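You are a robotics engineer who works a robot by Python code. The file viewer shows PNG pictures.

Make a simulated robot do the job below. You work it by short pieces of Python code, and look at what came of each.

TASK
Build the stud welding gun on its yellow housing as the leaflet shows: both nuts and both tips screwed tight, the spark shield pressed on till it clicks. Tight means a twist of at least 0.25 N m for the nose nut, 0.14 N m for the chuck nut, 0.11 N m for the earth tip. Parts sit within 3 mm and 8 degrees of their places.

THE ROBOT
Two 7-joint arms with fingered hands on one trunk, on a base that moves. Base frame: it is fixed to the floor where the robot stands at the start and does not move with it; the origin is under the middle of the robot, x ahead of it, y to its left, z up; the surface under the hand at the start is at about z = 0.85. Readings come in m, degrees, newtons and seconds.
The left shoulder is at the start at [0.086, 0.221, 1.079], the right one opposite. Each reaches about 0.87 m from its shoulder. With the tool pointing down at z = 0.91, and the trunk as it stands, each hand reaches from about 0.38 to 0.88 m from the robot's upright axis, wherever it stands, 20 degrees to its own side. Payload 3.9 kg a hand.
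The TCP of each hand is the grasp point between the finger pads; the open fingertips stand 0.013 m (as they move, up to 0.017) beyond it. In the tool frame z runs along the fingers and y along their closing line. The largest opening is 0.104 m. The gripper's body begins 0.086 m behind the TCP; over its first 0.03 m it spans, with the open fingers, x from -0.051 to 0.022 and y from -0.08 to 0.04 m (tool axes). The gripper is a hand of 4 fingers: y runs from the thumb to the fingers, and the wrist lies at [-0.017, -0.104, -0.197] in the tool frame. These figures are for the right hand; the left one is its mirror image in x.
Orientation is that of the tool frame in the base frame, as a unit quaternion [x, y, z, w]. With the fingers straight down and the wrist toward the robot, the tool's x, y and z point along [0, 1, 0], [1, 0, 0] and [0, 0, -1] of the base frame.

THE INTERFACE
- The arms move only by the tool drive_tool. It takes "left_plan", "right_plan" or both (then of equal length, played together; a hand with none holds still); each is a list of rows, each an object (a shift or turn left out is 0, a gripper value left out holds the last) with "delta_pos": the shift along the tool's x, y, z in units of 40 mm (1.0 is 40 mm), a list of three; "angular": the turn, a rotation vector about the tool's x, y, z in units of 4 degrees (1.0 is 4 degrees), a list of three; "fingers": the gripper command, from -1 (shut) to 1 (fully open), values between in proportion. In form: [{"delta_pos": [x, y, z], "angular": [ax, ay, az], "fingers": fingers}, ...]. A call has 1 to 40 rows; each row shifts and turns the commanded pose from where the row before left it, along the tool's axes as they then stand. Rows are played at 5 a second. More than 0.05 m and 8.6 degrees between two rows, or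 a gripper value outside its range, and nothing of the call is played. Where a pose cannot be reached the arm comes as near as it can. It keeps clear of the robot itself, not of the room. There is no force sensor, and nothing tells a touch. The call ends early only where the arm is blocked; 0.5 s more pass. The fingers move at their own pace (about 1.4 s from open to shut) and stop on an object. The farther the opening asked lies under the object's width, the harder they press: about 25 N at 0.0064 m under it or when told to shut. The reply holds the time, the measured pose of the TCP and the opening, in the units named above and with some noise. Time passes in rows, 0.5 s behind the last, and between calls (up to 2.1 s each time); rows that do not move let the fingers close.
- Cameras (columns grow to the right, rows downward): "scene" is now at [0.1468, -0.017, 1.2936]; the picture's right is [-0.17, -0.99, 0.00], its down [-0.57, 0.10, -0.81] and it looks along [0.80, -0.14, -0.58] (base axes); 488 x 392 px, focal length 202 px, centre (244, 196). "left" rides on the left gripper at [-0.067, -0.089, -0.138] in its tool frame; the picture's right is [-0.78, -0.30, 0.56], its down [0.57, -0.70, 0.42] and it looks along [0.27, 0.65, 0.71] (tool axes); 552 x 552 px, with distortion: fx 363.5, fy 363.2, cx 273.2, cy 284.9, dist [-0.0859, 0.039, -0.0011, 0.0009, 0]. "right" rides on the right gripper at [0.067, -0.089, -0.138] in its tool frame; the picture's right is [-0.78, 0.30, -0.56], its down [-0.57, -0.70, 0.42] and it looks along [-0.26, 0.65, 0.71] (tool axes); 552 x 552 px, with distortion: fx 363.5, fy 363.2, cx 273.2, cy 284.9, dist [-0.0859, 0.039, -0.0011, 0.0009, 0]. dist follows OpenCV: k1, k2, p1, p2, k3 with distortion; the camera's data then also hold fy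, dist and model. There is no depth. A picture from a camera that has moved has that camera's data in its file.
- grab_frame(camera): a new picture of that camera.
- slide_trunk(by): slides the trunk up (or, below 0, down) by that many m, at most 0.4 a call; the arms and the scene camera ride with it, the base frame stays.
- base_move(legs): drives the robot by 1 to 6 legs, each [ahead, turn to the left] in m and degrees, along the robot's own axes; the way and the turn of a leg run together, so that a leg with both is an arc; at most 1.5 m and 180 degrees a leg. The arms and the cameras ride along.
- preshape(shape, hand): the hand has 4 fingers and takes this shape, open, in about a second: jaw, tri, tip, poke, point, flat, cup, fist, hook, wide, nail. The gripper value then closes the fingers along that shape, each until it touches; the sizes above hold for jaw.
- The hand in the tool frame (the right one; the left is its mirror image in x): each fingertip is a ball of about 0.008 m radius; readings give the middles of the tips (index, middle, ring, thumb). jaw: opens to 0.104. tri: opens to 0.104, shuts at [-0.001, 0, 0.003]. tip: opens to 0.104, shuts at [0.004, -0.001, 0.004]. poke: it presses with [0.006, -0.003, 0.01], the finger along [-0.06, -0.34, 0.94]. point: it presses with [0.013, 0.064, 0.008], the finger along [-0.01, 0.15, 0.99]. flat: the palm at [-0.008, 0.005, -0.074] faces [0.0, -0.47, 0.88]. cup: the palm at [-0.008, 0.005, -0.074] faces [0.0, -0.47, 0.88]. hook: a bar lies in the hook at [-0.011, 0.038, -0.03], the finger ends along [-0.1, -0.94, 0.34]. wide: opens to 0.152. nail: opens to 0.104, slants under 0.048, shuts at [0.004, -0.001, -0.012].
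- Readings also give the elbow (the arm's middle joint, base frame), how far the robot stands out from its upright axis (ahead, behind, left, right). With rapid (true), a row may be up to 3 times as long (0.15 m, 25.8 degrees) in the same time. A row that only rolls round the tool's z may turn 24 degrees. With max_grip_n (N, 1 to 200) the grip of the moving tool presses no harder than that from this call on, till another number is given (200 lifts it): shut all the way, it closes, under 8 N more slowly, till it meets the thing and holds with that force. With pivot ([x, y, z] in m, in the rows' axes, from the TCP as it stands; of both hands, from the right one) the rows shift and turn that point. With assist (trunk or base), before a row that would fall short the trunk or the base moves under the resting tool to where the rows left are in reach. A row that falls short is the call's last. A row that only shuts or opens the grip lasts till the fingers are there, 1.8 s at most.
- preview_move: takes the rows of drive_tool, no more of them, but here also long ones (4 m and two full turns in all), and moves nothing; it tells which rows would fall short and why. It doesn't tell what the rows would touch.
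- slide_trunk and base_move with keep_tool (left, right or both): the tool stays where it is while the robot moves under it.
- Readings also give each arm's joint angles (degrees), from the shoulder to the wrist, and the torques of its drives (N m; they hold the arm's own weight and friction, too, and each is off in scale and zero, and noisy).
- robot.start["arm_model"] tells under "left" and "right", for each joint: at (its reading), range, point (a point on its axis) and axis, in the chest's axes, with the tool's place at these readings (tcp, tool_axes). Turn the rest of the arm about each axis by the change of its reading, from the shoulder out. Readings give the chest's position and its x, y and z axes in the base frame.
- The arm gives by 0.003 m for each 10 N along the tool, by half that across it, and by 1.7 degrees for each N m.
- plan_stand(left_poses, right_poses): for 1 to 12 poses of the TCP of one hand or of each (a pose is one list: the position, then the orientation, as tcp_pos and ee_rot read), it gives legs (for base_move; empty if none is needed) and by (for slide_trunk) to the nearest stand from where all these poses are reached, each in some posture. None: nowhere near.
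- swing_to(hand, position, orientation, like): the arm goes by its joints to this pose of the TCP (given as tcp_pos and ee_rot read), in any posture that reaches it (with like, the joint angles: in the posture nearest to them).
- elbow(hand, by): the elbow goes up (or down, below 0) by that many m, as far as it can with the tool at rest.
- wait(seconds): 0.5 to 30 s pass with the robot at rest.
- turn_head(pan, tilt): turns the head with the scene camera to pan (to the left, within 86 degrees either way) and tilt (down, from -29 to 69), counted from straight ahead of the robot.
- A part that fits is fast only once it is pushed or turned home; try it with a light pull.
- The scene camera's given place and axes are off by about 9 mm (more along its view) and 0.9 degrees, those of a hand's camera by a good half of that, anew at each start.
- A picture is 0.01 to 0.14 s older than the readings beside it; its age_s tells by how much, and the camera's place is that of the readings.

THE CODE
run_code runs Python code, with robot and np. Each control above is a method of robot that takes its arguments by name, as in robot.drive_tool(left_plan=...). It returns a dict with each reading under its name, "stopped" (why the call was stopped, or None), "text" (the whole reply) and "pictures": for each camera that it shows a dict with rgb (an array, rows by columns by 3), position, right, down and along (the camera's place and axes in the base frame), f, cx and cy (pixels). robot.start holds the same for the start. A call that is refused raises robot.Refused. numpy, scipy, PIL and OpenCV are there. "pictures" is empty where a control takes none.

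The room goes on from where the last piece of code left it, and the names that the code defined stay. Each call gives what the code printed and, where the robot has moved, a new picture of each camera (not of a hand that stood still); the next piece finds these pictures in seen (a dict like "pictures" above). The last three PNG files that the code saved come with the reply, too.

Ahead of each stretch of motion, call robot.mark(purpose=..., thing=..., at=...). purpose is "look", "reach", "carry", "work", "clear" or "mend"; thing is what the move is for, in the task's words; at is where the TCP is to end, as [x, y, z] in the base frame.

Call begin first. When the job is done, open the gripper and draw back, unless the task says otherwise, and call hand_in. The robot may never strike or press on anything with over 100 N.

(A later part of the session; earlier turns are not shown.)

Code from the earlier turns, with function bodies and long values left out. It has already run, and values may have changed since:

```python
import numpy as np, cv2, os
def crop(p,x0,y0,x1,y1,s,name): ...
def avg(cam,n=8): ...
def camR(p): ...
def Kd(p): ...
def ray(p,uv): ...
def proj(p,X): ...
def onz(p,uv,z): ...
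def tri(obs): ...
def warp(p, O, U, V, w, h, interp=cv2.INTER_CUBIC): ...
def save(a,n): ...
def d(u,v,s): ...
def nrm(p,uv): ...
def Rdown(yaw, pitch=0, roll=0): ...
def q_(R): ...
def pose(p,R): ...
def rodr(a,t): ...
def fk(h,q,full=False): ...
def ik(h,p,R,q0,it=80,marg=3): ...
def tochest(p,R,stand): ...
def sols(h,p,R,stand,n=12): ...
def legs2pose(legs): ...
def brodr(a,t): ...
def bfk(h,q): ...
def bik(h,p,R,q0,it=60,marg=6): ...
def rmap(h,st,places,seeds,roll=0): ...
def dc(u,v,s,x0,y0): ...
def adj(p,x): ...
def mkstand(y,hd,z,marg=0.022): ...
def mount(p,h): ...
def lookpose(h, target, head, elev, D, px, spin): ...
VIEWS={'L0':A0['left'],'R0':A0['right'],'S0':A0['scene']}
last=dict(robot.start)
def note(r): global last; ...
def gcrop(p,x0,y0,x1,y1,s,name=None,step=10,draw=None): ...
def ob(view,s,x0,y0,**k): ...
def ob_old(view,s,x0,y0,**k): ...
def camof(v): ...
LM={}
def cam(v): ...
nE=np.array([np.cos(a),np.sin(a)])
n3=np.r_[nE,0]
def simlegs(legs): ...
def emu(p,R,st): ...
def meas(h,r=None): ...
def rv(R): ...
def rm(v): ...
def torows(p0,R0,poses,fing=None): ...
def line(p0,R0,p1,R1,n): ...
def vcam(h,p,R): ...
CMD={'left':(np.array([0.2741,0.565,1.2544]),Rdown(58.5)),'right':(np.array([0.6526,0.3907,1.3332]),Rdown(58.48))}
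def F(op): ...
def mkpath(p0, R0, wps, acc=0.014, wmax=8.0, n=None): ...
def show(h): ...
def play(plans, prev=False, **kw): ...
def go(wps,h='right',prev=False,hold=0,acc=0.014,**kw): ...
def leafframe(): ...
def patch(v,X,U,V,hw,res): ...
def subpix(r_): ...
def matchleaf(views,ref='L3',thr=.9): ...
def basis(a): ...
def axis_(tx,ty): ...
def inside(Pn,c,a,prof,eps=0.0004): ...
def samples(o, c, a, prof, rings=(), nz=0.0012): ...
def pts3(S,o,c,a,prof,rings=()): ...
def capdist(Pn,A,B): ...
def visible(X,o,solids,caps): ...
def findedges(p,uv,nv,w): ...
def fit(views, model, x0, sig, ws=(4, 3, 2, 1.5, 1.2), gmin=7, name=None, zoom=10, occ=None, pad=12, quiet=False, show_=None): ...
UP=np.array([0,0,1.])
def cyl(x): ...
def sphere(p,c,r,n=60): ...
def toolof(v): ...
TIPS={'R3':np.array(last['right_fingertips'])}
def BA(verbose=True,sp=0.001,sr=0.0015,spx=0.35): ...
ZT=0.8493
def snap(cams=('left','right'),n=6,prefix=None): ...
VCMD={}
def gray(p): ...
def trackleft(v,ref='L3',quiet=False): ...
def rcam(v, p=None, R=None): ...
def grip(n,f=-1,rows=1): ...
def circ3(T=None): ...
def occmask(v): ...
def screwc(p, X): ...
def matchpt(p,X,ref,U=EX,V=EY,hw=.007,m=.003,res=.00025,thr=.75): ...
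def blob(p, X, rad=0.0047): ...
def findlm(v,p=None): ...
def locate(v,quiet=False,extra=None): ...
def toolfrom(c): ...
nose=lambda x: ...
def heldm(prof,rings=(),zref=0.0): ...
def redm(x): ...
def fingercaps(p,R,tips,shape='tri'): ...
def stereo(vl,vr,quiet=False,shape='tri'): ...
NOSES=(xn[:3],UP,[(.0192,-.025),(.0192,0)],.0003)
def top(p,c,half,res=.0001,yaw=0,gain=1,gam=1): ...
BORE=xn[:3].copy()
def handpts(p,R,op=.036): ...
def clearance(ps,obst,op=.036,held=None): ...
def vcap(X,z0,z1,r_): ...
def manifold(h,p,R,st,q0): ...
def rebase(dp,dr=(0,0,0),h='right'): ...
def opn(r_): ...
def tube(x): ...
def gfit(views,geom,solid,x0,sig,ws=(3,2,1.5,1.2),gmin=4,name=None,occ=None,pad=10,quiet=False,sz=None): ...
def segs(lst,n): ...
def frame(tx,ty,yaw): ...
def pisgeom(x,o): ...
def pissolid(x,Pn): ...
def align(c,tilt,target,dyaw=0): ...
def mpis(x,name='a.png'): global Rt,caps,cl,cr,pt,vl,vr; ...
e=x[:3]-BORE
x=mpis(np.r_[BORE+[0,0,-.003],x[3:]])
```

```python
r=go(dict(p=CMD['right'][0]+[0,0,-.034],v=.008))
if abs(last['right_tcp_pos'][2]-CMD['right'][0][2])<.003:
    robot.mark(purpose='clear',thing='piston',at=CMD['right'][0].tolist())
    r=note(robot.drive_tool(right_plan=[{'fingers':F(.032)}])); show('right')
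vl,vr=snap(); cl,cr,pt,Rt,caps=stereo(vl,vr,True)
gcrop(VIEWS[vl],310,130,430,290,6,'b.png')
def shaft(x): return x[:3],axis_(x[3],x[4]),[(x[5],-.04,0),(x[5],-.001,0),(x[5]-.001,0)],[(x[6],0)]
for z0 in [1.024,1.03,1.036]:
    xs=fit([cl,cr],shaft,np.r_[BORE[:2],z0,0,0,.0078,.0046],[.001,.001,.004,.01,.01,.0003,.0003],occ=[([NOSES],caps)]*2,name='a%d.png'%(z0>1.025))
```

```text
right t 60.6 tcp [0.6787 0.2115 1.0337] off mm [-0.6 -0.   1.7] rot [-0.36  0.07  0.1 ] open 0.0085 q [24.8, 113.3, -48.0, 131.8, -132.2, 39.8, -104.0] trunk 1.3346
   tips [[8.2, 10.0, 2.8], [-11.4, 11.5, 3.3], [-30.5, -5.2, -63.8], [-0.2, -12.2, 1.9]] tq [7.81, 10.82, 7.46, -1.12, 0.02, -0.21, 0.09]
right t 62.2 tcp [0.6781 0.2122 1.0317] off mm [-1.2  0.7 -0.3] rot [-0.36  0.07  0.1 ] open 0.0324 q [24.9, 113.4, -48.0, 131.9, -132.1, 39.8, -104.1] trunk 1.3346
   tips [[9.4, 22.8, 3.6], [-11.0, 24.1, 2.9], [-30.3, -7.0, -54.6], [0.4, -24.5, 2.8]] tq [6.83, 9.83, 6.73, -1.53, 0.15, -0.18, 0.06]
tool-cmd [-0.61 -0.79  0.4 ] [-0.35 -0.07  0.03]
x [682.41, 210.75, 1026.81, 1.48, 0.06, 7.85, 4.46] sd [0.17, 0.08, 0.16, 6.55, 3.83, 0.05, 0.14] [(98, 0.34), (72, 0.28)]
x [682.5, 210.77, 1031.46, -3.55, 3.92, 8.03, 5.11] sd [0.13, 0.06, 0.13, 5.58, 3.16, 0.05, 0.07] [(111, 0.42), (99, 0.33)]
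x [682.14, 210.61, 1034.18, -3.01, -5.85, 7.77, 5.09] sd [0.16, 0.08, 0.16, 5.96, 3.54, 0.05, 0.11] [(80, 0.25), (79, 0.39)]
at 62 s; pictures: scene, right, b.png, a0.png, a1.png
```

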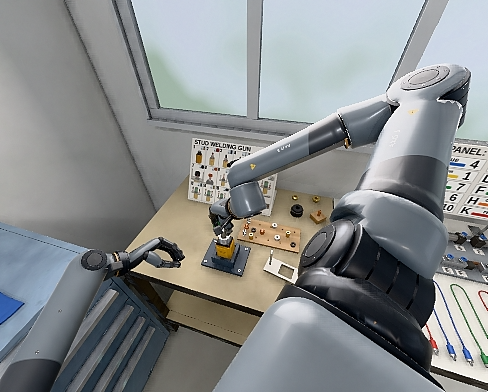

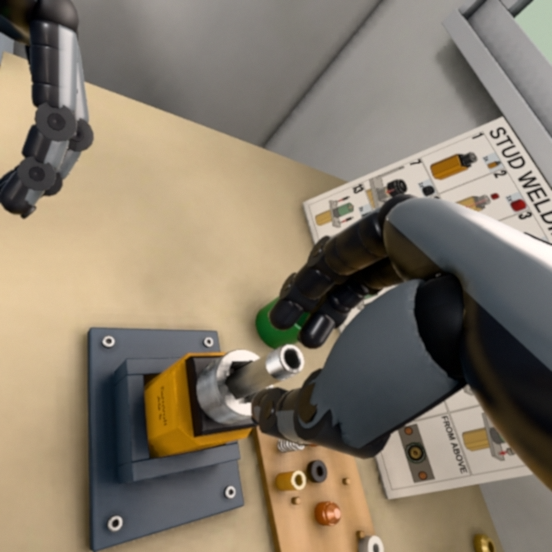

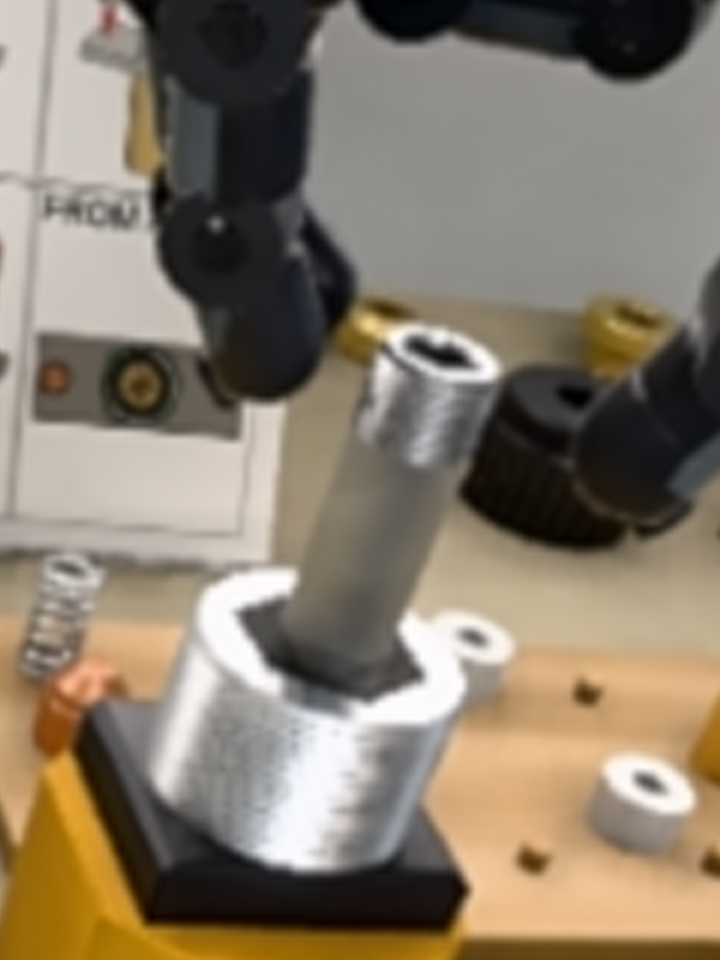

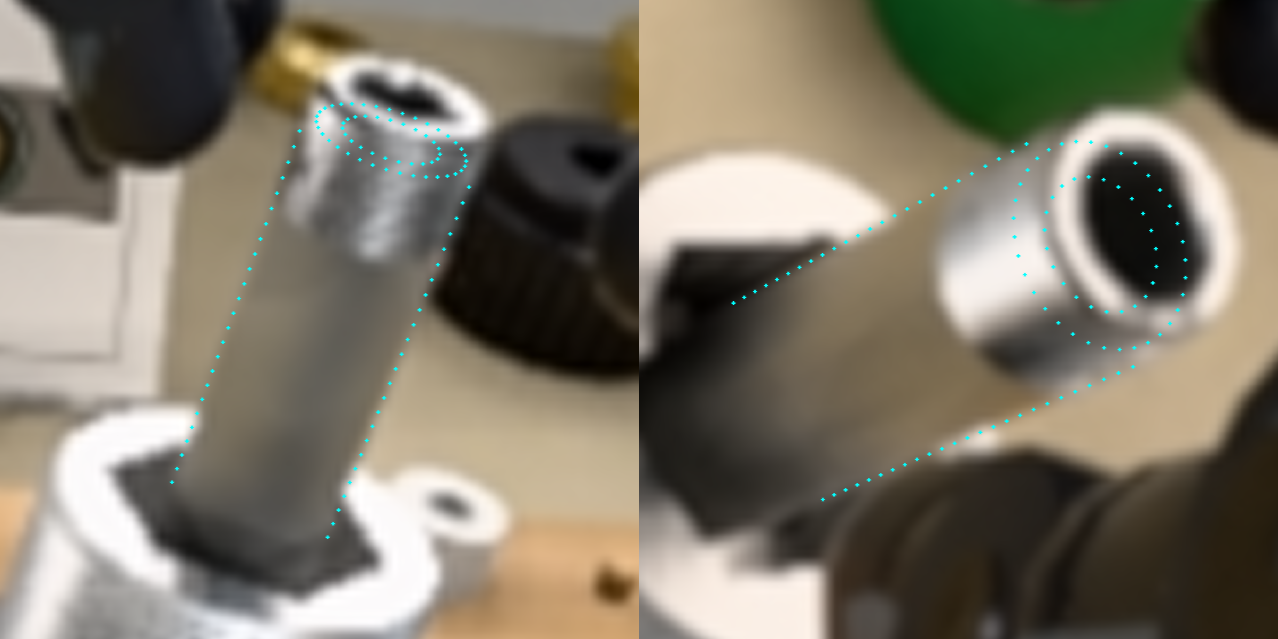

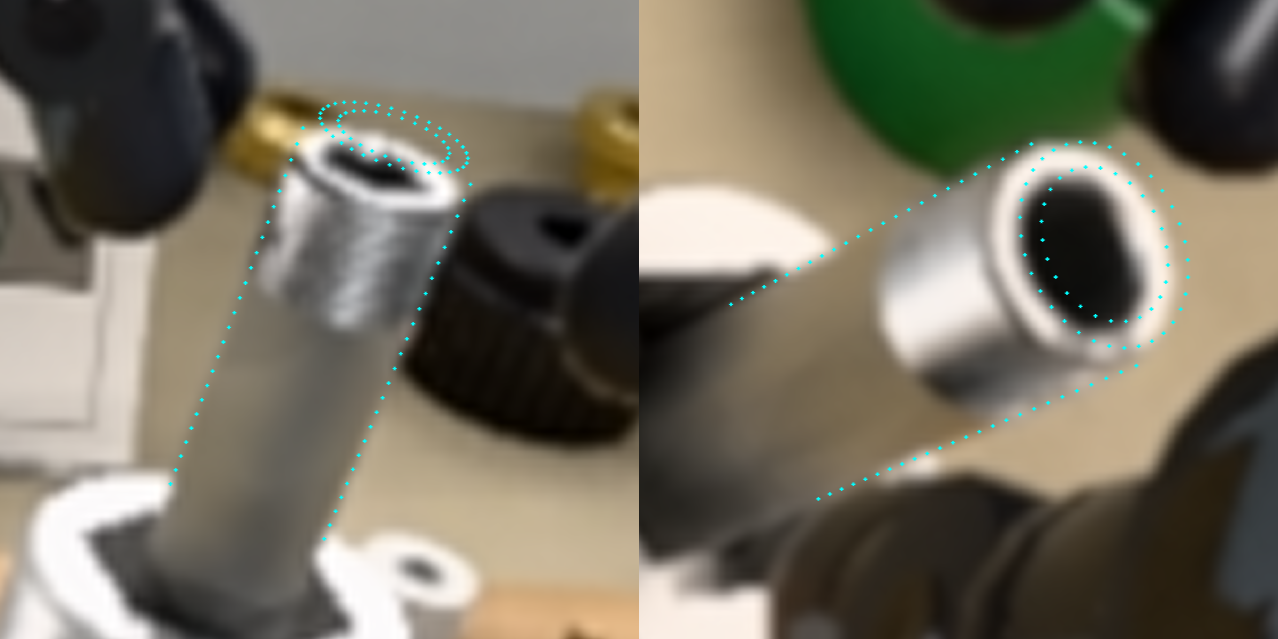

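```python
xs=fit([cl,cr],lambda x:(x[:3],axis_(x[3],x[4]),[(x[5],-.04,0),(x[5],-.0008,0),(x[5]-.0005,0)],[(x[6],0)]),np.r_[.6825,.2107,1.0313,0,0,.0079,.0048],[.001,.001,.001,.01,.01,.0003,.0003],ws=(1.5,1.2,1),occ=[([NOSES],caps)]*2,name='c.png')
SH=xs[:3].copy()
print([(v,np.round(VCMD[v][0],3).tolist()) for v in VCMD])
def tiles(X,vs,half,name,sz=330,ncol=4):
    T=[]
    for v in vs:
        p=cam(v) if isinstance(v,str) else v; u=proj(p,X); hw=half*363/((X-p['position'])@p['along'])
        T.append(gcrop(p,u[0]-hw,u[1]-hw,u[0]+hw,u[1]+hw,sz/(2*hw))[:sz-1,:sz-1])
    while len(T)%ncol and len(T)>ncol: T.append(T[0]*0)
    save(np.vstack([np.hstack(T[i:i+ncol]) for i in range(0,len(T),ncol)]),name)
tiles(LM['bush']-[0,0,.008],['R16','R17','R12','L3','R10','R0'],.03,'a.png',440,3)
tiles(LM['cnut']-[0,0,.006],['R16','R17','L0','L3','R10','R0'],.025,'b.png',440,3)
```

```text
x [682.71, 210.79, 1031.28, 10.79, 0.63, 7.81, 5.16] sd [0.11, 0.05, 0.11, 4.74, 2.93, 0.04, 0.06] [(114, 0.29), (104, 0.15)]
[('R4', [0.933, 0.007, 0.907]), ('R5', [0.949, 0.001, 0.867]), ('R6', [0.683, 0.213, 1.013]), ('R7', [0.682, 0.213, 0.999]), ('R8', [0.682, 0.213, 0.999]), ('R9', [0.682, 0.213, 0.999]), ('R10', [0.708, 0.112, 1.03]), ('R11', [0.708, 0.112, 1.03]), ('R12', [0.618, -0.126, 0.918]), ('R13', [0.625, -0.13, 0.884]), ('R14', [0.681, 0.21, 1.03]), ('R15', [0.682, 0.21, 1.003]), ('R16', [0.837, -0.177, 0.963]), ('R17', [0.843, -0.182, 0.933]), ('R18', [0.68, 0.211, 1.077]), ('R19', [0.68, 0.211, 1.071]), ('R20', [0.68, 0.211, 1.071]), ('R21', [0.68, 0.21, 1.071]), ('R22', [0.68, 0.212, 1.071]), ('R23', [0.679, 0.212, 1.072]), ('R24', [0.679, 0.212, 1.066]), ('R25', [0.679, 0.212, 1.032])]
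at 62 s; pictures: c.png, a.png, b.png
```

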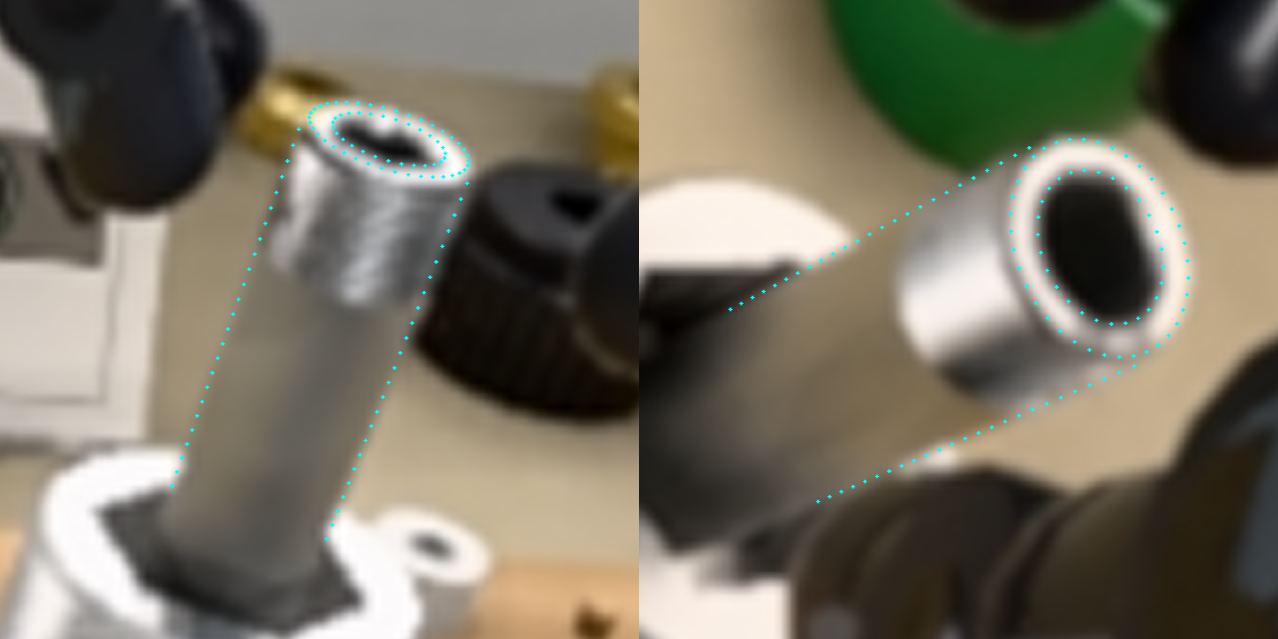

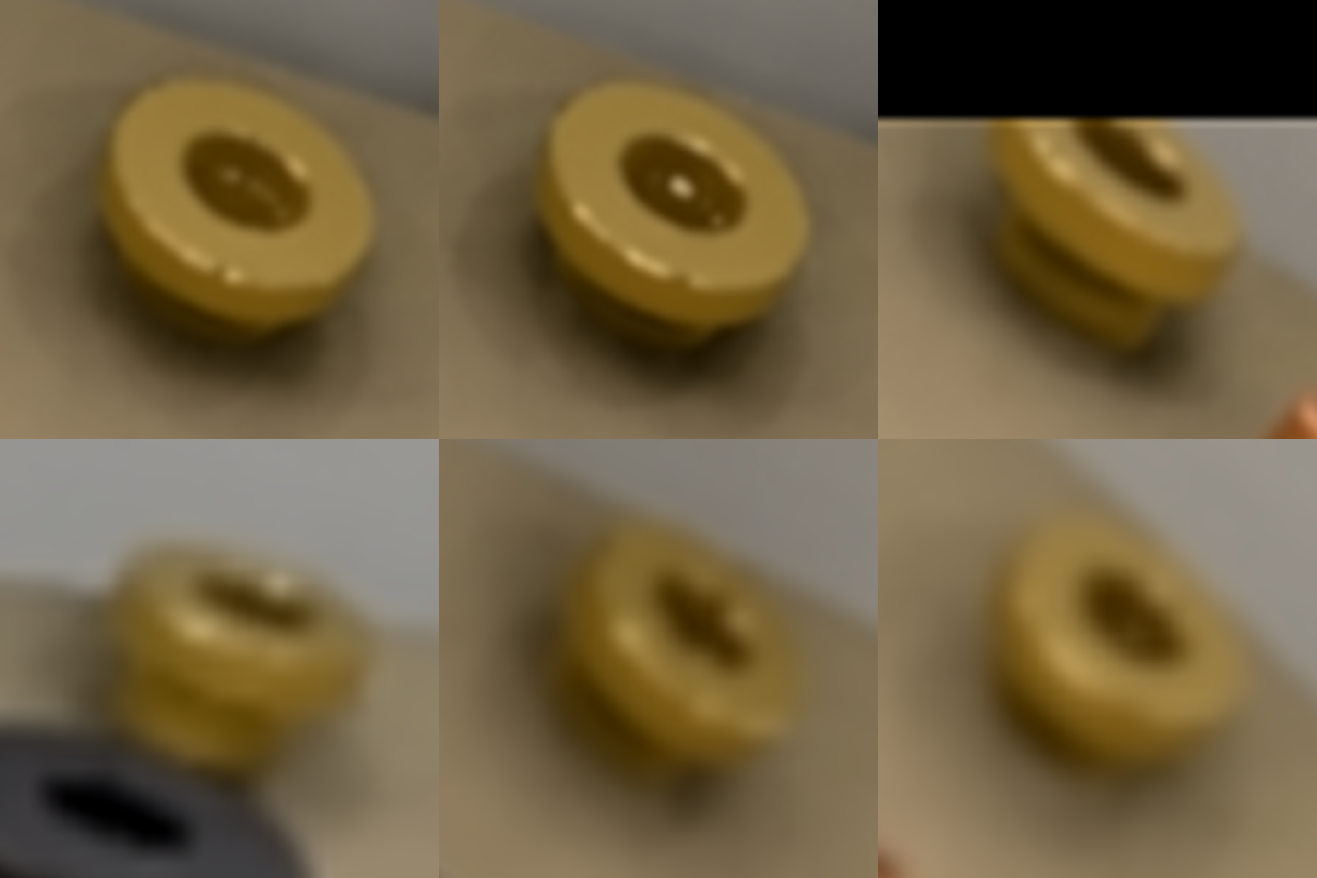

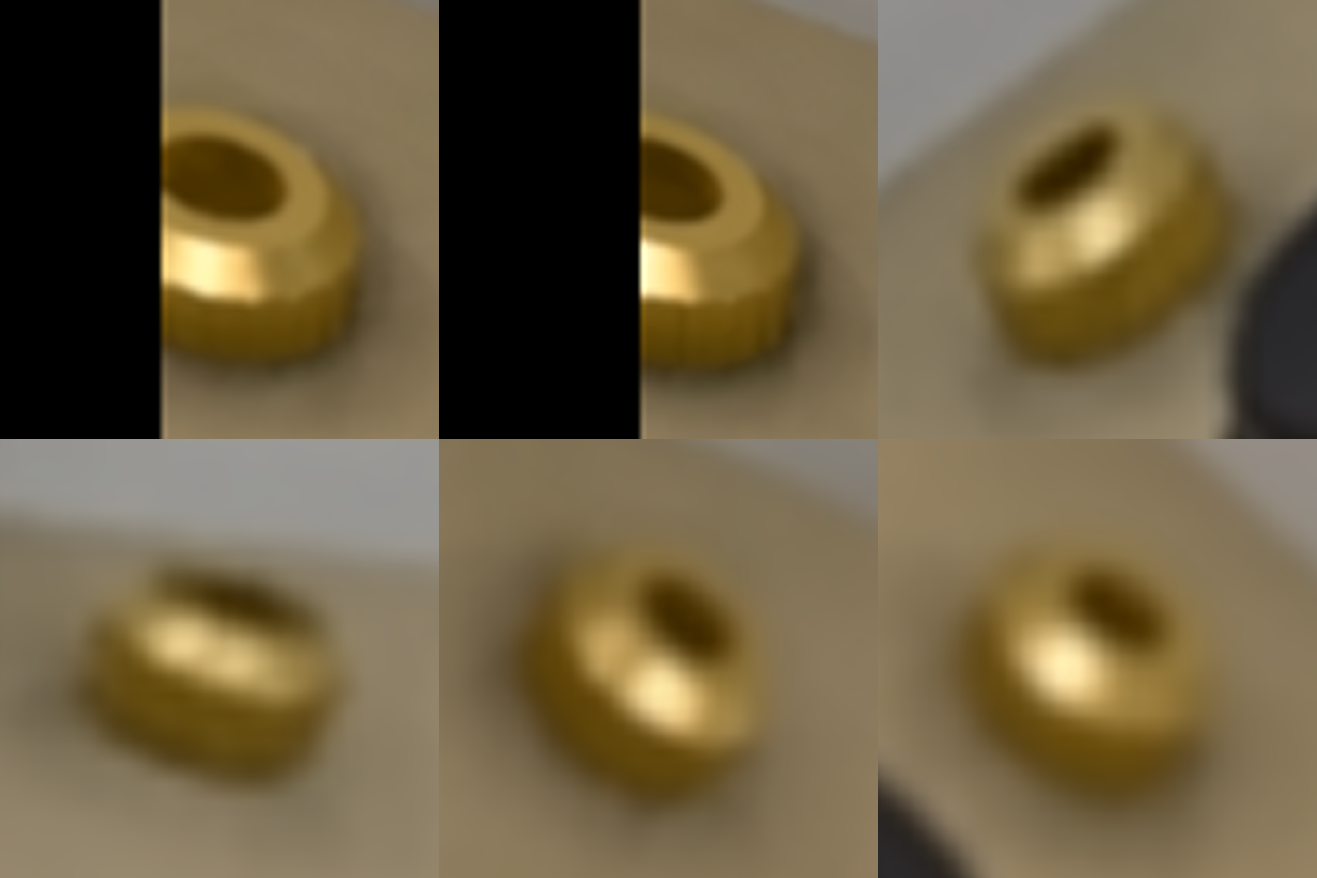

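```python
def bushprof(dm): rb,hb,rf,H_,rh=dm; return [(rb,0),(rb,hb,0),(rf,hb+1e-5),(rf,H_)],[(rh,H_)]
def bushm(x): return (x[:3],axis_(x[3],x[4]))+bushprof(x[5:10])
c16=rcam('R16',*VCMD['R16']); c17=rcam('R17',*VCMD['R17'])
xbu=fit([c16,c17,cam('R12'),cam('L3'),cam('R10'),cam('R0')],bushm,np.r_[LM['bush'][:2],ZT,0,0,.012,.012,.018,.018,.0087],[.003,.003,.001,0,0,.001,.002,.002,.002,.001],gmin=3,name='a.png')
def cnprof(dm): r_,h1,r2,H_,rh=dm; return [(r_,0),(r_,h1),(r2,H_)],[(rh,H_)]
def cnm(x): return (x[:3],axis_(x[3],x[4]))+cnprof(x[5:10])
xcn=fit([c16,c17,cam('L0'),cam('L3'),cam('R10'),cam('R0')],cnm,np.r_[LM['cnut'][:2],ZT,0,0,.014,.010,.0105,.014,.0065],[.003,.003,.001,0,0,.001,.002,.002,.002,.001],gmin=3,name='b.png')
# sill: lower front edge in several views
def edgeplane(p,uv1,uv2): n_=np.cross(ray(p,np.array(uv1,float)),ray(p,np.array(uv2,float))); return n_/np.linalg.norm(n_),p['position']
for v,uv in [('R0',dc(537,2,3,130,0)),('L0',dc(610,2,4,0,0)),('R10',[466,47]),('R12',[552,0])]:
    p=cam(v); vv=ray(p,np.array(uv,float)); o=p['position']; print(v,[(dd,round(float((o+vv*(dd-o@n3)/(vv@n3))[2]),3)) for dd in (1.05,1.1,1.15,1.2)])
print('bush',xbu[:3]@n3,'cnut',xcn[:3]@n3,'mull',LM['mull']@n3,'back edge',onz(c16,np.array([222,163.]),ZT)@n3)
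gcrop(VIEWS['R10'],230,0,552,260,3,'c.png')
```

```text
x [1042.92, -172.19, 848.38, 0.0, 0.0, 12.51, 12.31, 18.33, 19.2, 8.02] sd [0.21, 0.11, 0.32, 0.0, 0.0, 0.22, 0.33, 0.07, 0.32, 0.09] [(162, 0.34), (172, 0.28), (135, 0.48), (199, 0.21), (181, 0.51), (194, 0.33)]
x [1049.61, -71.62, 848.11, 0.0, 0.0, 14.14, 11.41, 6.49, 15.67, 6.48] sd [0.22, 0.1, 0.24, 0.0, 0.0, 0.11, 0.2, 0.1, 0.2, 0.1] [(97, 0.64), (91, 0.17), (195, 0.15), (182, 0.31), (180, 0.56), (186, 0.42)]
R0 [(1.05, 1.126), (1.1, 1.113), (1.15, 1.1), (1.2, 1.087)]
L0 [(1.05, 1.112), (1.1, 1.105), (1.15, 1.099), (1.2, 1.092)]
R10 [(1.05, 1.114), (1.1, 1.107), (1.15, 1.101), (1.2, 1.094)]
R12 [(1.05, 1.085), (1.1, 1.088), (1.15, 1.092), (1.2, 1.095)]
bush 1.057026999406334 cnut 1.0476394673562688 mull 1.1497091064128269 back edge 1.100866894766617
at 62 s; pictures: a.png, b.png, c.png
```

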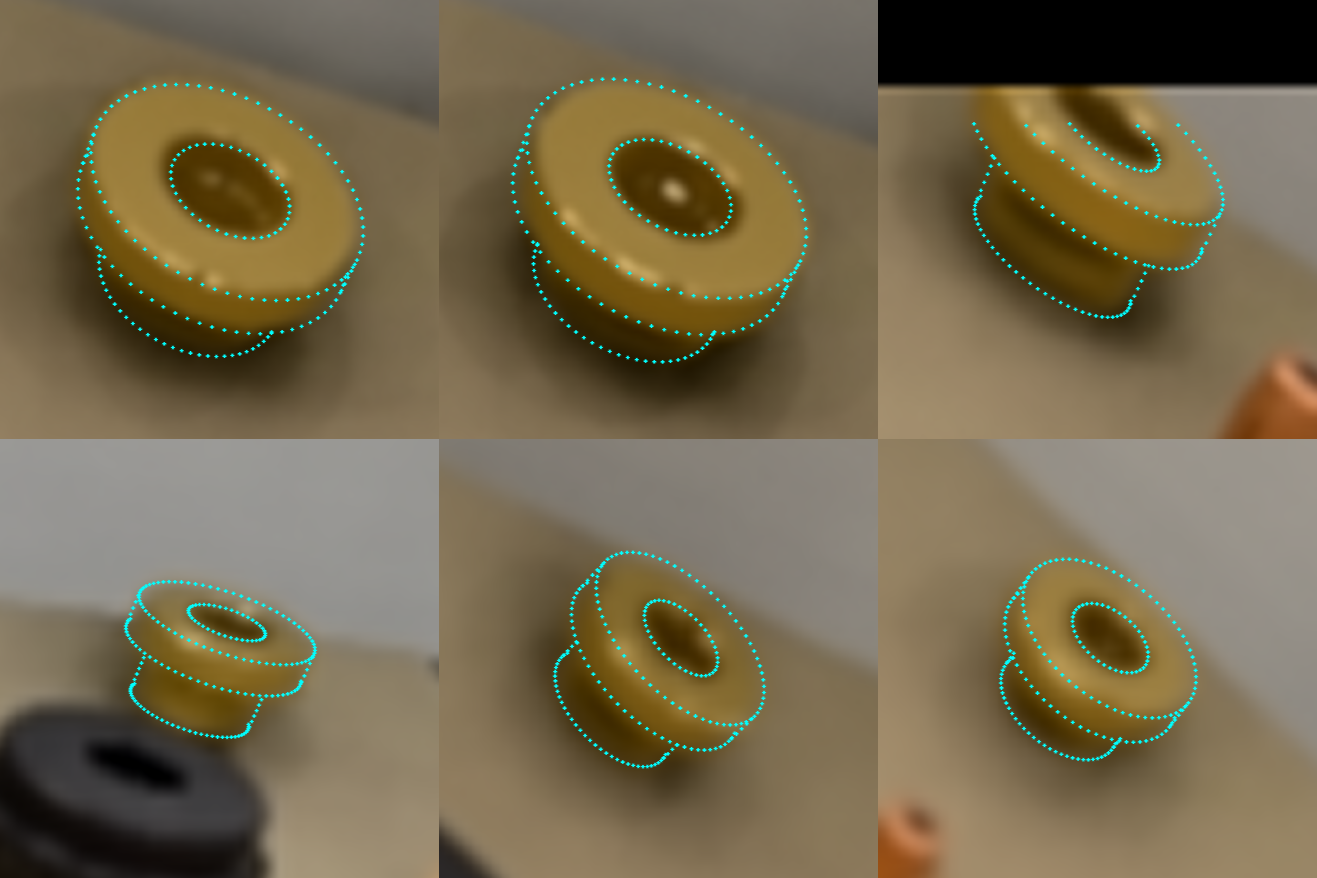

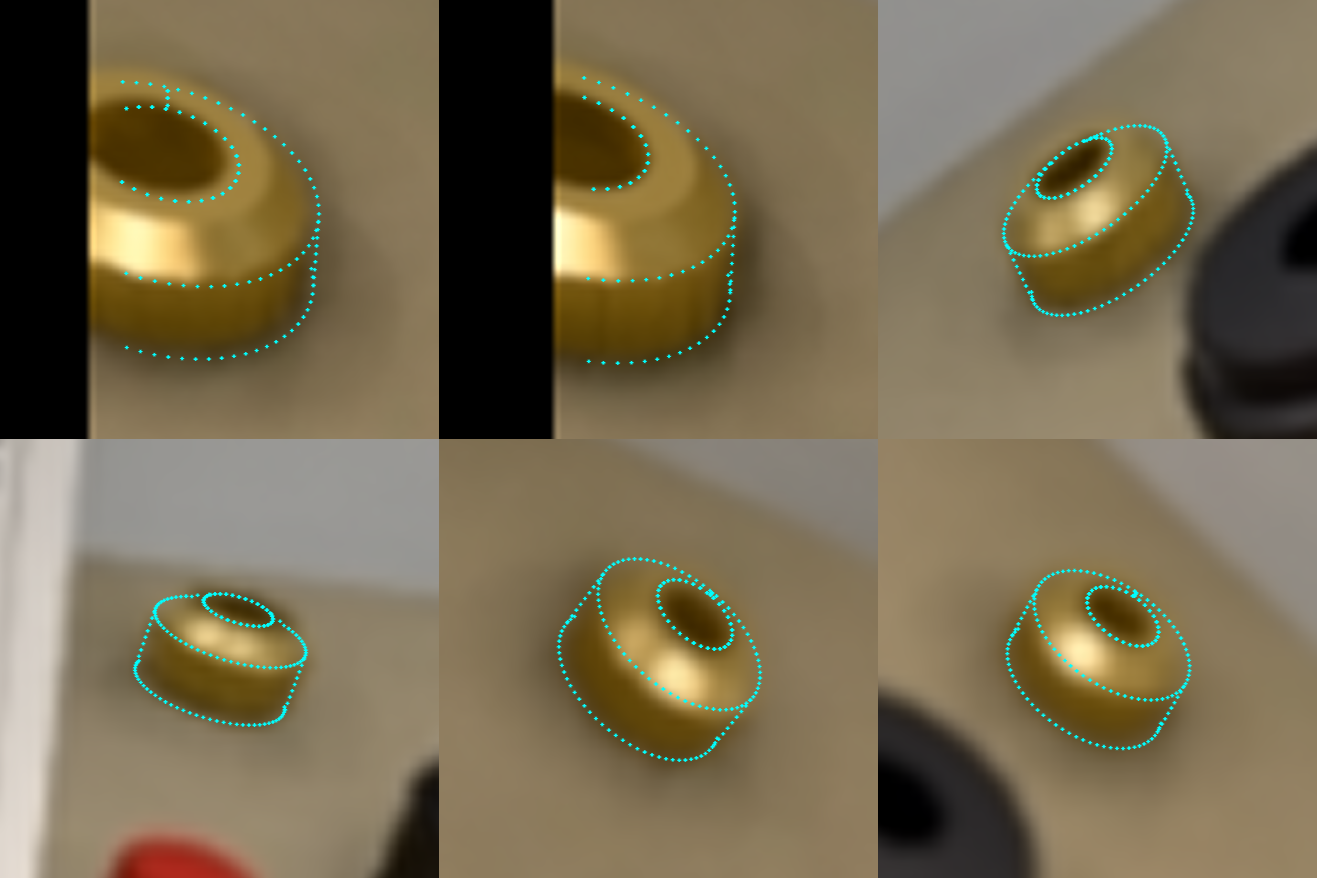

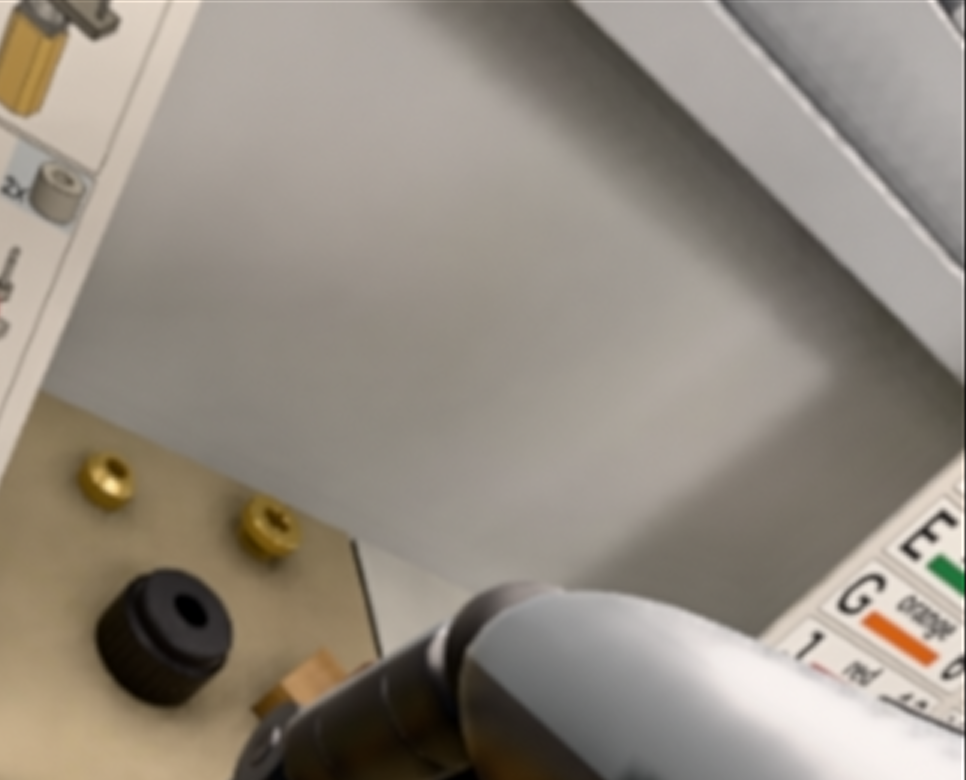

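```python
rays=[]
for v,uv in [('R2',(236,310)),('R6',(272,130)),('R18',(254,157)),('S2',(131,139))][:3]:
    p=cam(v); vv=ray(p,np.array(uv,float)); rays.append((p['position'][:2],vv[:2]/np.linalg.norm(vv[:2]))); print(v,np.round(p['position'],3),np.degrees(np.arctan2(vv[1],vv[0])))
for z in [0,.08,.1,.12]:
    X=onz(cam('R2'),np.array([236,310.]),z); print(z,np.round(X,3),X@n3)
A=sum(np.eye(2)-np.outer(v,v) for o,v in rays); b=sum((np.eye(2)-np.outer(v,v))@o for o,v in rays); X=np.linalg.solve(A,b); print(X,X@nE)
gcrop(VIEWS['R2'],60,200,330,360,4,'a.png')
Rbu=Rdown(-35); pgu=np.r_[xbu[:2],ZT+.0190]-Rbu@[-.0012,.001,0]
print('farthest hand point along the wall normal',max(max(a@n3,b@n3)+r_ for a,b,r_ in handpts(pgu,Rbu,.05)))
p0=CMD['right'][0]
wps=[dict(p=p0+[0,0,.035],r=.025,v=.03),dict(p=[0.85,0.0,1.04],R=Rdown(-10),r=.1,f=F(.048)),dict(p=pgu+Rbu@[0,-.03,-.075],R=Rbu,r=.03),dict(p=pgu+Rbu@[0,-.018,-.04],v=.025)]
go(wps+[dict(p=pgu)],prev=True)
```

```text
R2 [0.547 0.349 1.471] 37.88092154529163
R6 [0.57  0.198 1.15 ] 44.443060961693206
R18 [0.568 0.197 1.214] 44.559706494424205
0 [1.414 1.024 0.   ] 1.2334294429443833
0.08 [1.367 0.987 0.08 ] 1.1927171043930167
0.1 [1.355 0.978 0.1  ] 1.1825390197551748
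0.12 [1.343 0.969 0.12 ] 1.1723609351173334
[1.39322962 1.00721252] 1.2153347269625865
farthest hand point along the wall normal 1.1157714838661854
PREVIEW 19 rows: every row is in reach
right fingertips at the last pose, as now bent (base frame): [[1.066, -0.176, 0.866], [1.056, -0.193, 0.867], [1.019, -0.191, 0.924], [1.022, -0.156, 0.866]]
at 62 s; pictures: scene, a.png
```

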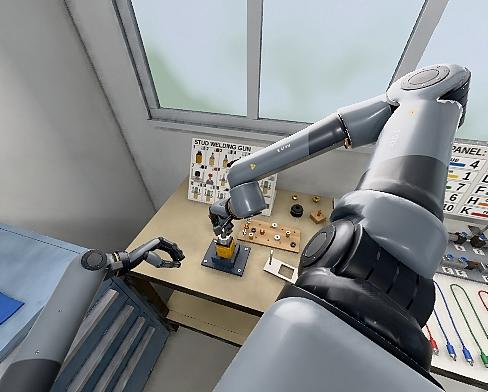

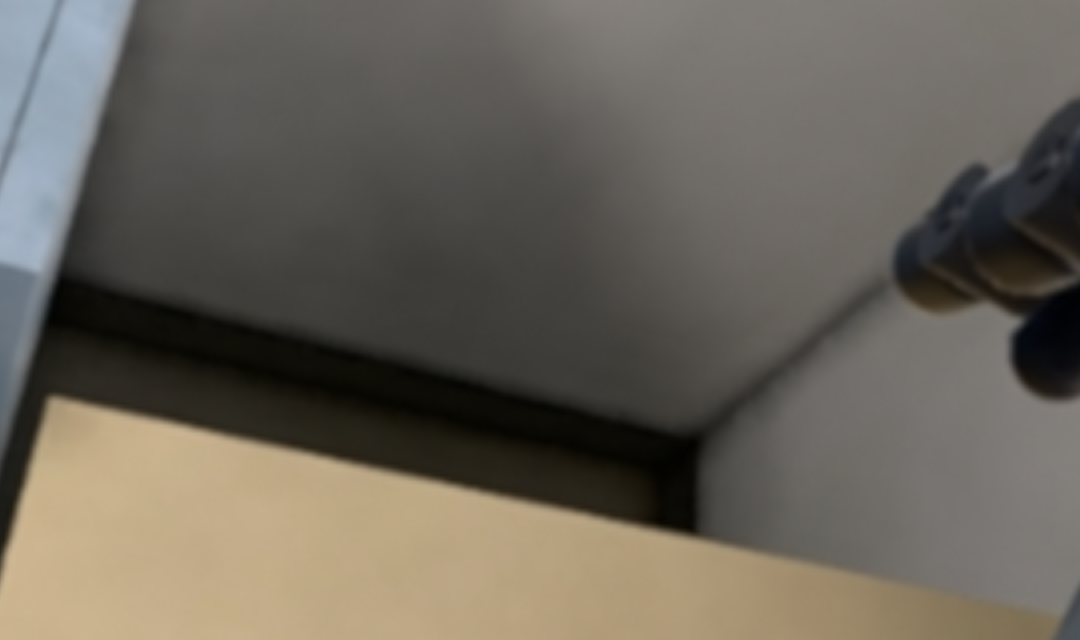

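```python
robot.mark(purpose='reach',thing='brass bush',at=pgu.tolist())
r=go(wps)
def handcam(vr):
    pt,Rt=toolfrom(cam(vr)); pm,Rm=meas('right'); pc,Rc=VCMD[vr]
    print('cam-cmd',np.round((pt-pc)*1e3,1),'read-cmd',np.round((pm-pc)*1e3,1))
    p=pc+np.r_[0,0,((pt-pc)[2]+(pm-pc)[2])/3]; R=rm(rv(Rt@Rc.T))@Rc
    return rcam(vr,p,R),p,R,fingercaps(p,R,TIPS[vr])
vl,vr=snap(); cr,pt,Rt,caps=handcam(vr)
x=fit([cr],bushm,np.r_[xbu[:2],ZT-.0005,0,0,.012,.0123,.0183,.019,.0084],[.003,.003,0,0,0,.0005,.001,.001,.001,.001],gmin=3,occ=[([],caps)],name='a.png')
```

```text
right t 66.1 tcp [ 1.0265 -0.1604  0.9091] off mm [-1.5 -0.1  0.8] rot [-0.11  0.2   0.03] open 0.0474 q [13.1, 89.0, -67.5, 41.4, -84.3, 31.6, -114.8] trunk 1.3346
   tips [[10.0, 31.7, 4.2], [-10.2, 31.9, 3.0], [-30.3, -7.0, -54.6], [-0.3, -33.1, 2.7]] tq [5.67, 20.31, 3.45, -5.37, 0.22, -0.42, 0.08]
cam-cmd [-1.6 -1.7 -0.4] read-cmd [-1.5 -0.1  0.8]
x [1043.33, -171.86, 848.8, 0.0, 0.0, 11.51, 11.51, 18.14, 18.26, 8.42] sd [0.14, 0.34, 0.0, 0.0, 0.0, 0.35, 0.54, 0.07, 0.51, 0.07] [(168, 0.17)]
at 66 s; pictures: scene, right, a.png
```

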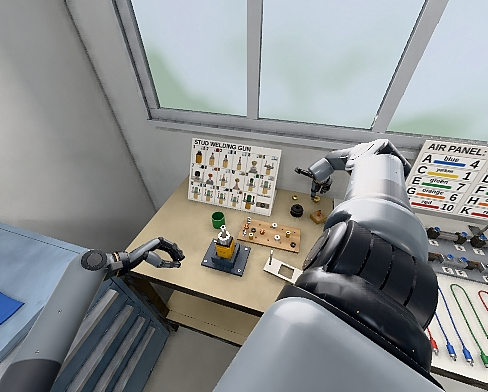

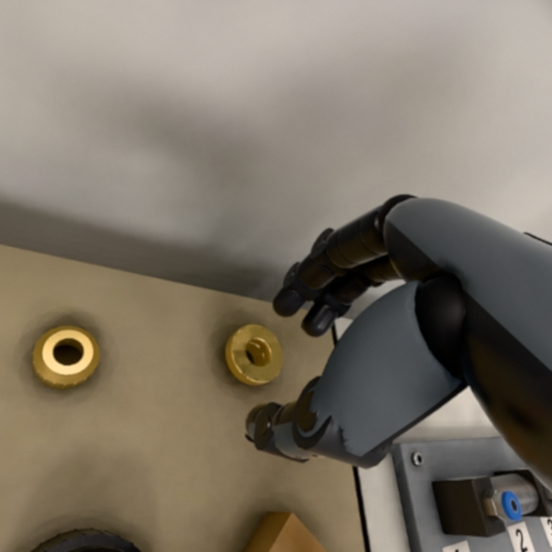

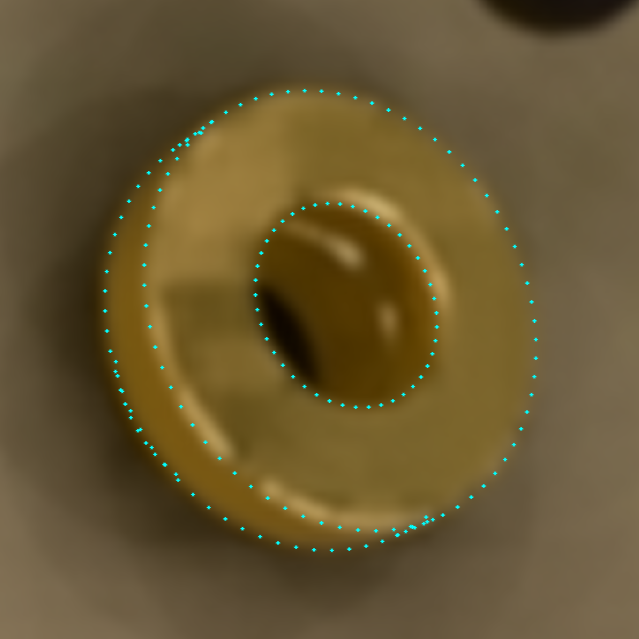

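```python
xbu2=x.copy(); cnv=(vr,cr)
pg=np.r_[x[:2],0.8672]-Rbu@[-.0012,.0005,0]
r=go([dict(p=pg+[0,0,.02],r=.015,v=.02),dict(p=pg,v=.011)])
r=grip(10); print(circ3())
vl,vr=snap(); cr,pt,Rt,caps=handcam(vr)
BD=[.0119,.0118,.0181,.0185,.0084]
x=fit([cr],bushm,np.r_[xbu2[:2],ZT-.0005,0,0,BD],[.003,.003,.001,.03,.03,0,0,0,0,0],gmin=3,occ=[([],caps)],name='a.png'); print(np.round(Rt.T@(x[:3]-pt)*1e3,1))
```

```text
right t 67.5 tcp [ 1.0422 -0.1696  0.8687] off mm [-1.4  1.   1.5] rot [-0.15  0.05  0.13] open 0.0474 q [15.1, 73.6, -63.7, 18.2, -77.3, 30.9, -132.0] trunk 1.3347
   tips [[10.0, 31.7, 4.2], [-10.2, 31.9, 3.0], [-30.3, -7.0, -54.6], [-0.3, -33.1, 2.7]] tq [6.15, 19.92, 2.04, -5.13, 0.37, -0.6, 0.09]
right t 68.9 tcp [ 1.042  -0.1694  0.8689] off mm [-1.6  1.2  1.7] rot [-0.3  -0.16  0.03] open 0.029 q [15.2, 73.6, -63.8, 18.4, -77.4, 30.8, -131.7] trunk 1.3346
   tips [[8.4, 22.1, 3.9], [-11.5, 23.0, 4.1], [-30.5, -6.7, -56.1], [0.2, -24.3, 3.6]] tq [5.58, 19.76, 2.27, -5.58, 0.4, -0.58, 0.11]
(array([-0.00256473,  0.00011316,  0.00386667]), np.float64(0.024569214514934344))
cam-cmd [0.5 0.4 1. ] read-cmd [-1.6  1.2  1.7]
x [1043.19, -172.63, 849.99, 3.32, -0.51, 11.9, 11.8, 18.1, 18.5, 8.4] sd [0.29, 0.5, 0.56, 10.72, 7.1, 0.0, 0.0, 0.0, 0.0, 0.0] [(122, 0.2)]
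[-1.8  0.7 18.1]
at 69 s; pictures: scene, right, a.png
```

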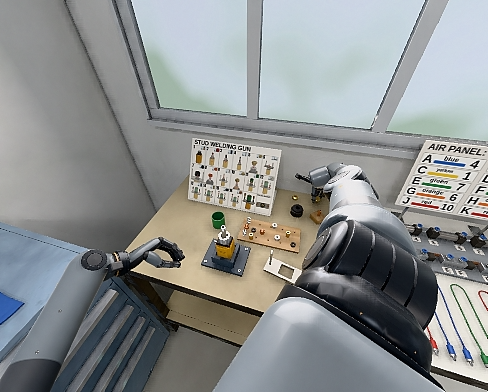

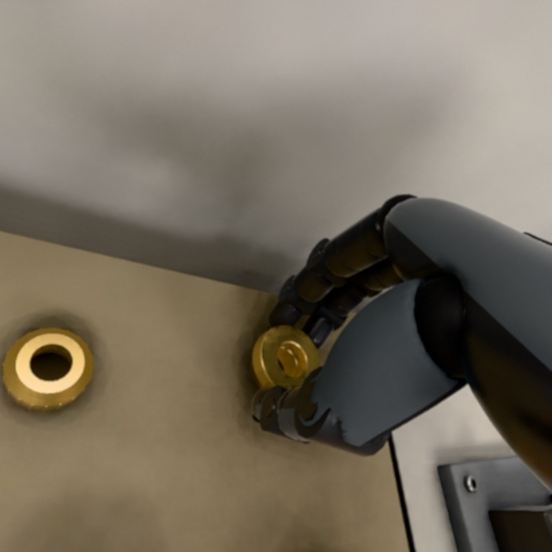

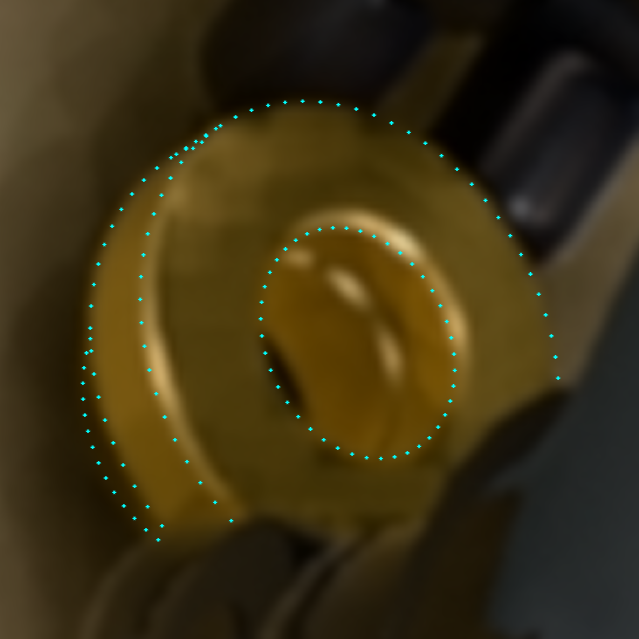

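```python
xin=Rt.T@(x[:3]-pt)
Rh=Rdown(45); ph=SH+[0,0,.005]-Rh@xin
robot.mark(purpose='carry',thing='brass bush',at=(ph-[0,0,.055]).tolist())
p0=CMD['right'][0]
wps=[dict(p=p0+[-.004,.002,.035],r=.02,v=.02),dict(p=[0.98,-0.13,0.97],r=.05),dict(p=[0.80,0.05,1.085],R=Rdown(0),r=.08),dict(p=ph+[0,0,.025],R=Rh,r=.018),dict(p=ph,v=.01)]
r=go(wps)
SHS=(SH,UP,[(.0078,-.05),(.0078,0)],.0003)
def mheld(model,x,sig,target,occs,name='a.png',ws=(3,2,1.5,1.2,1),gmin=4,shape='tri'):
    global cl,cr,pt,Rt,caps,vl,vr,xin
    vl,vr=snap(); cl,cr,pt,Rt,caps=stereo(vl,vr,True,shape)
    x=np.array(x,float); x[:3]=pt+Rt@xin
    x=fit([cl,cr],model,x,sig,ws=ws,gmin=gmin,occ=[(occs,caps)]*2,name=name); xin=Rt.T@(x[:3]-pt)
    print('bottom',np.round((x[:3]-target)*1e3,2),'tilt',np.round(np.degrees(x[3:5]),2),'in tool',np.round(xin*1e3,2)); return x
x=mheld(bushm,np.r_[0,0,0,0,0,BD],[.002,.002,.003,.05,.05,.0005,.001,.0003,.001,.0003],SH,[SHS])
```

```text
right t 73.3 tcp [0.6814 0.2124 1.0559] off mm [0.5 0.8 1.5] rot [-0.32  0.13  0.08] open 0.0289 q [24.9, 117.3, -45.7, 130.9, -121.6, 38.0, -109.2] trunk 1.3347
   tips [[8.4, 21.6, 4.1], [-10.9, 22.0, 3.2], [-29.6, -5.2, -65.3], [0.4, -23.4, 3.0]] tq [6.87, 10.0, 6.75, -1.7, 0.14, -0.33, 0.1]
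tool-cmd [-0.76 -0.7  -0.11] [-0.14 -0.02 -0.  ]
x [681.3, 209.81, 1035.92, 1.02, 17.76, 11.5, 12.2, 18.11, 19.68, 8.53] sd [0.09, 0.09, 0.15, 4.13, 4.05, 0.1, 0.19, 0.07, 0.15, 0.06] [(171, 0.23), (122, 0.24)]
bottom [-1.41 -0.99  4.64] tilt [0.06 1.02] in tool [-1.54  0.09 18.39]
at 73 s; pictures: scene, right, a.png
```

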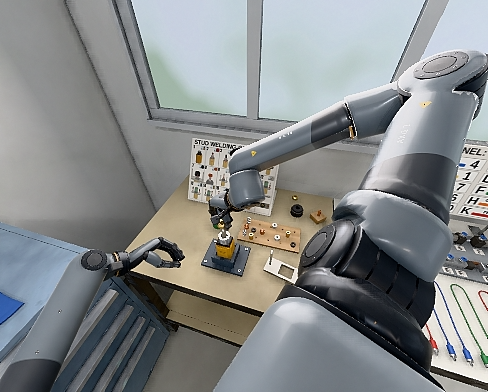

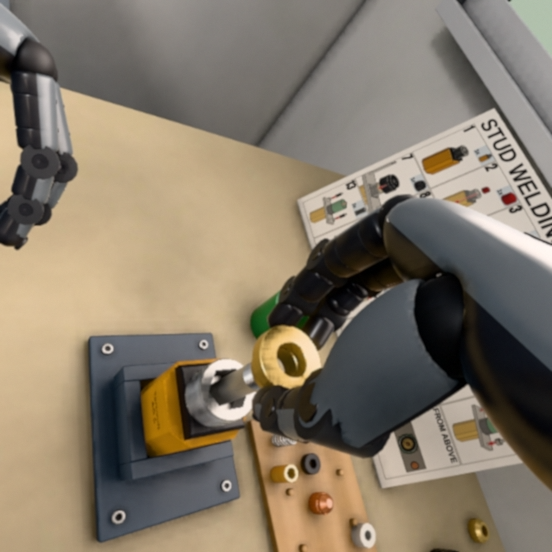

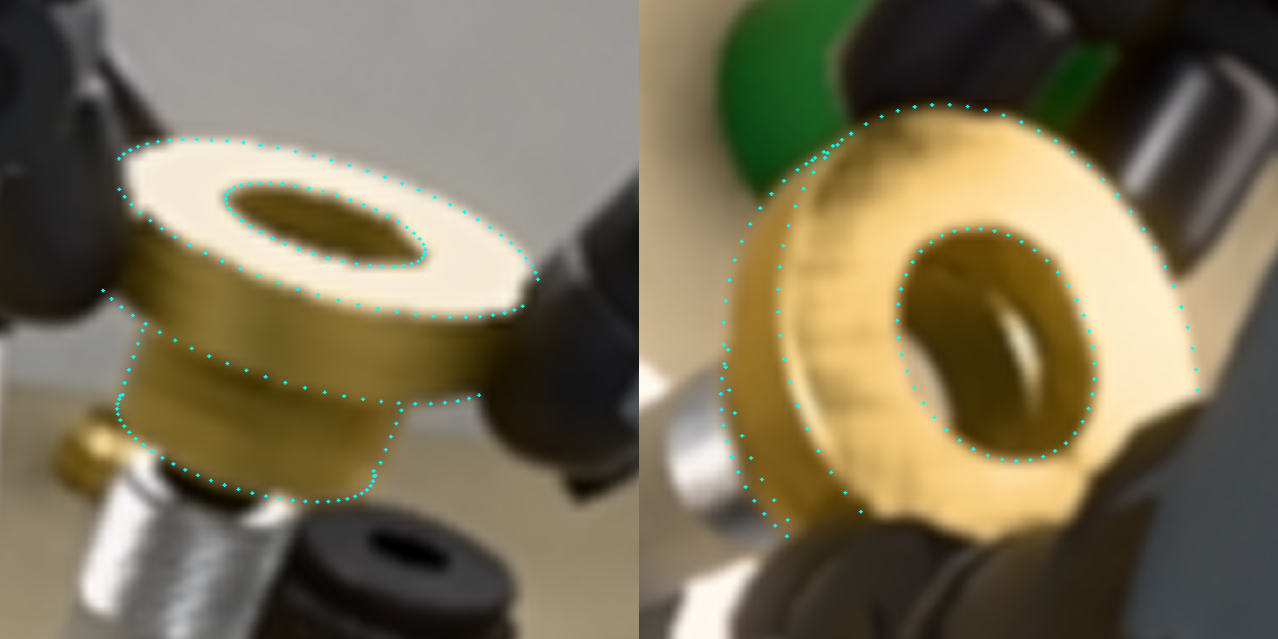

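```python
BD=x[5:10].copy(); SIG0=[.002,.002,.003,.05,.05]
p1,R1=align(x[:3],x[3:5]*.0,SH+[0,0,.0012])
r=go(dict(p=p1,R=R1,v=.002))
x=mheld(bushm,x,SIG0+[0]*5,SH,[SHS],ws=(2,1.5,1.2,1))
```

```text
right t 74.4 tcp [0.6811 0.2119 1.0525] off mm [-1.2 -0.7  1.5] rot [-0.26 -0.02  0.08] open 0.0292 q [24.7, 116.4, -45.8, 130.5, -122.5, 38.2, -108.9] trunk 1.3347
   tips [[8.4, 21.6, 4.1], [-10.9, 22.0, 3.2], [-29.6, -5.2, -65.3], [-1.0, -23.0, 1.9]] tq [7.07, 10.23, 6.72, -1.59, 0.13, -0.41, 0.14]
tool-cmd [-1.26 -1.   -0.29] [-0.08 -0.05  0.03]
x [682.56, 210.12, 1032.33, 7.6, 17.87, 11.5, 12.2, 18.11, 19.68, 8.53] sd [0.09, 0.08, 0.06, 3.29, 4.06, 0.0, 0.0, 0.0, 0.0, 0.0] [(172, 0.32), (122, 0.27)]
bottom [-0.15 -0.67  1.05] tilt [0.44 1.02] in tool [-2.06  0.05 18.35]
at 74 s; pictures: scene, right, a.png
```

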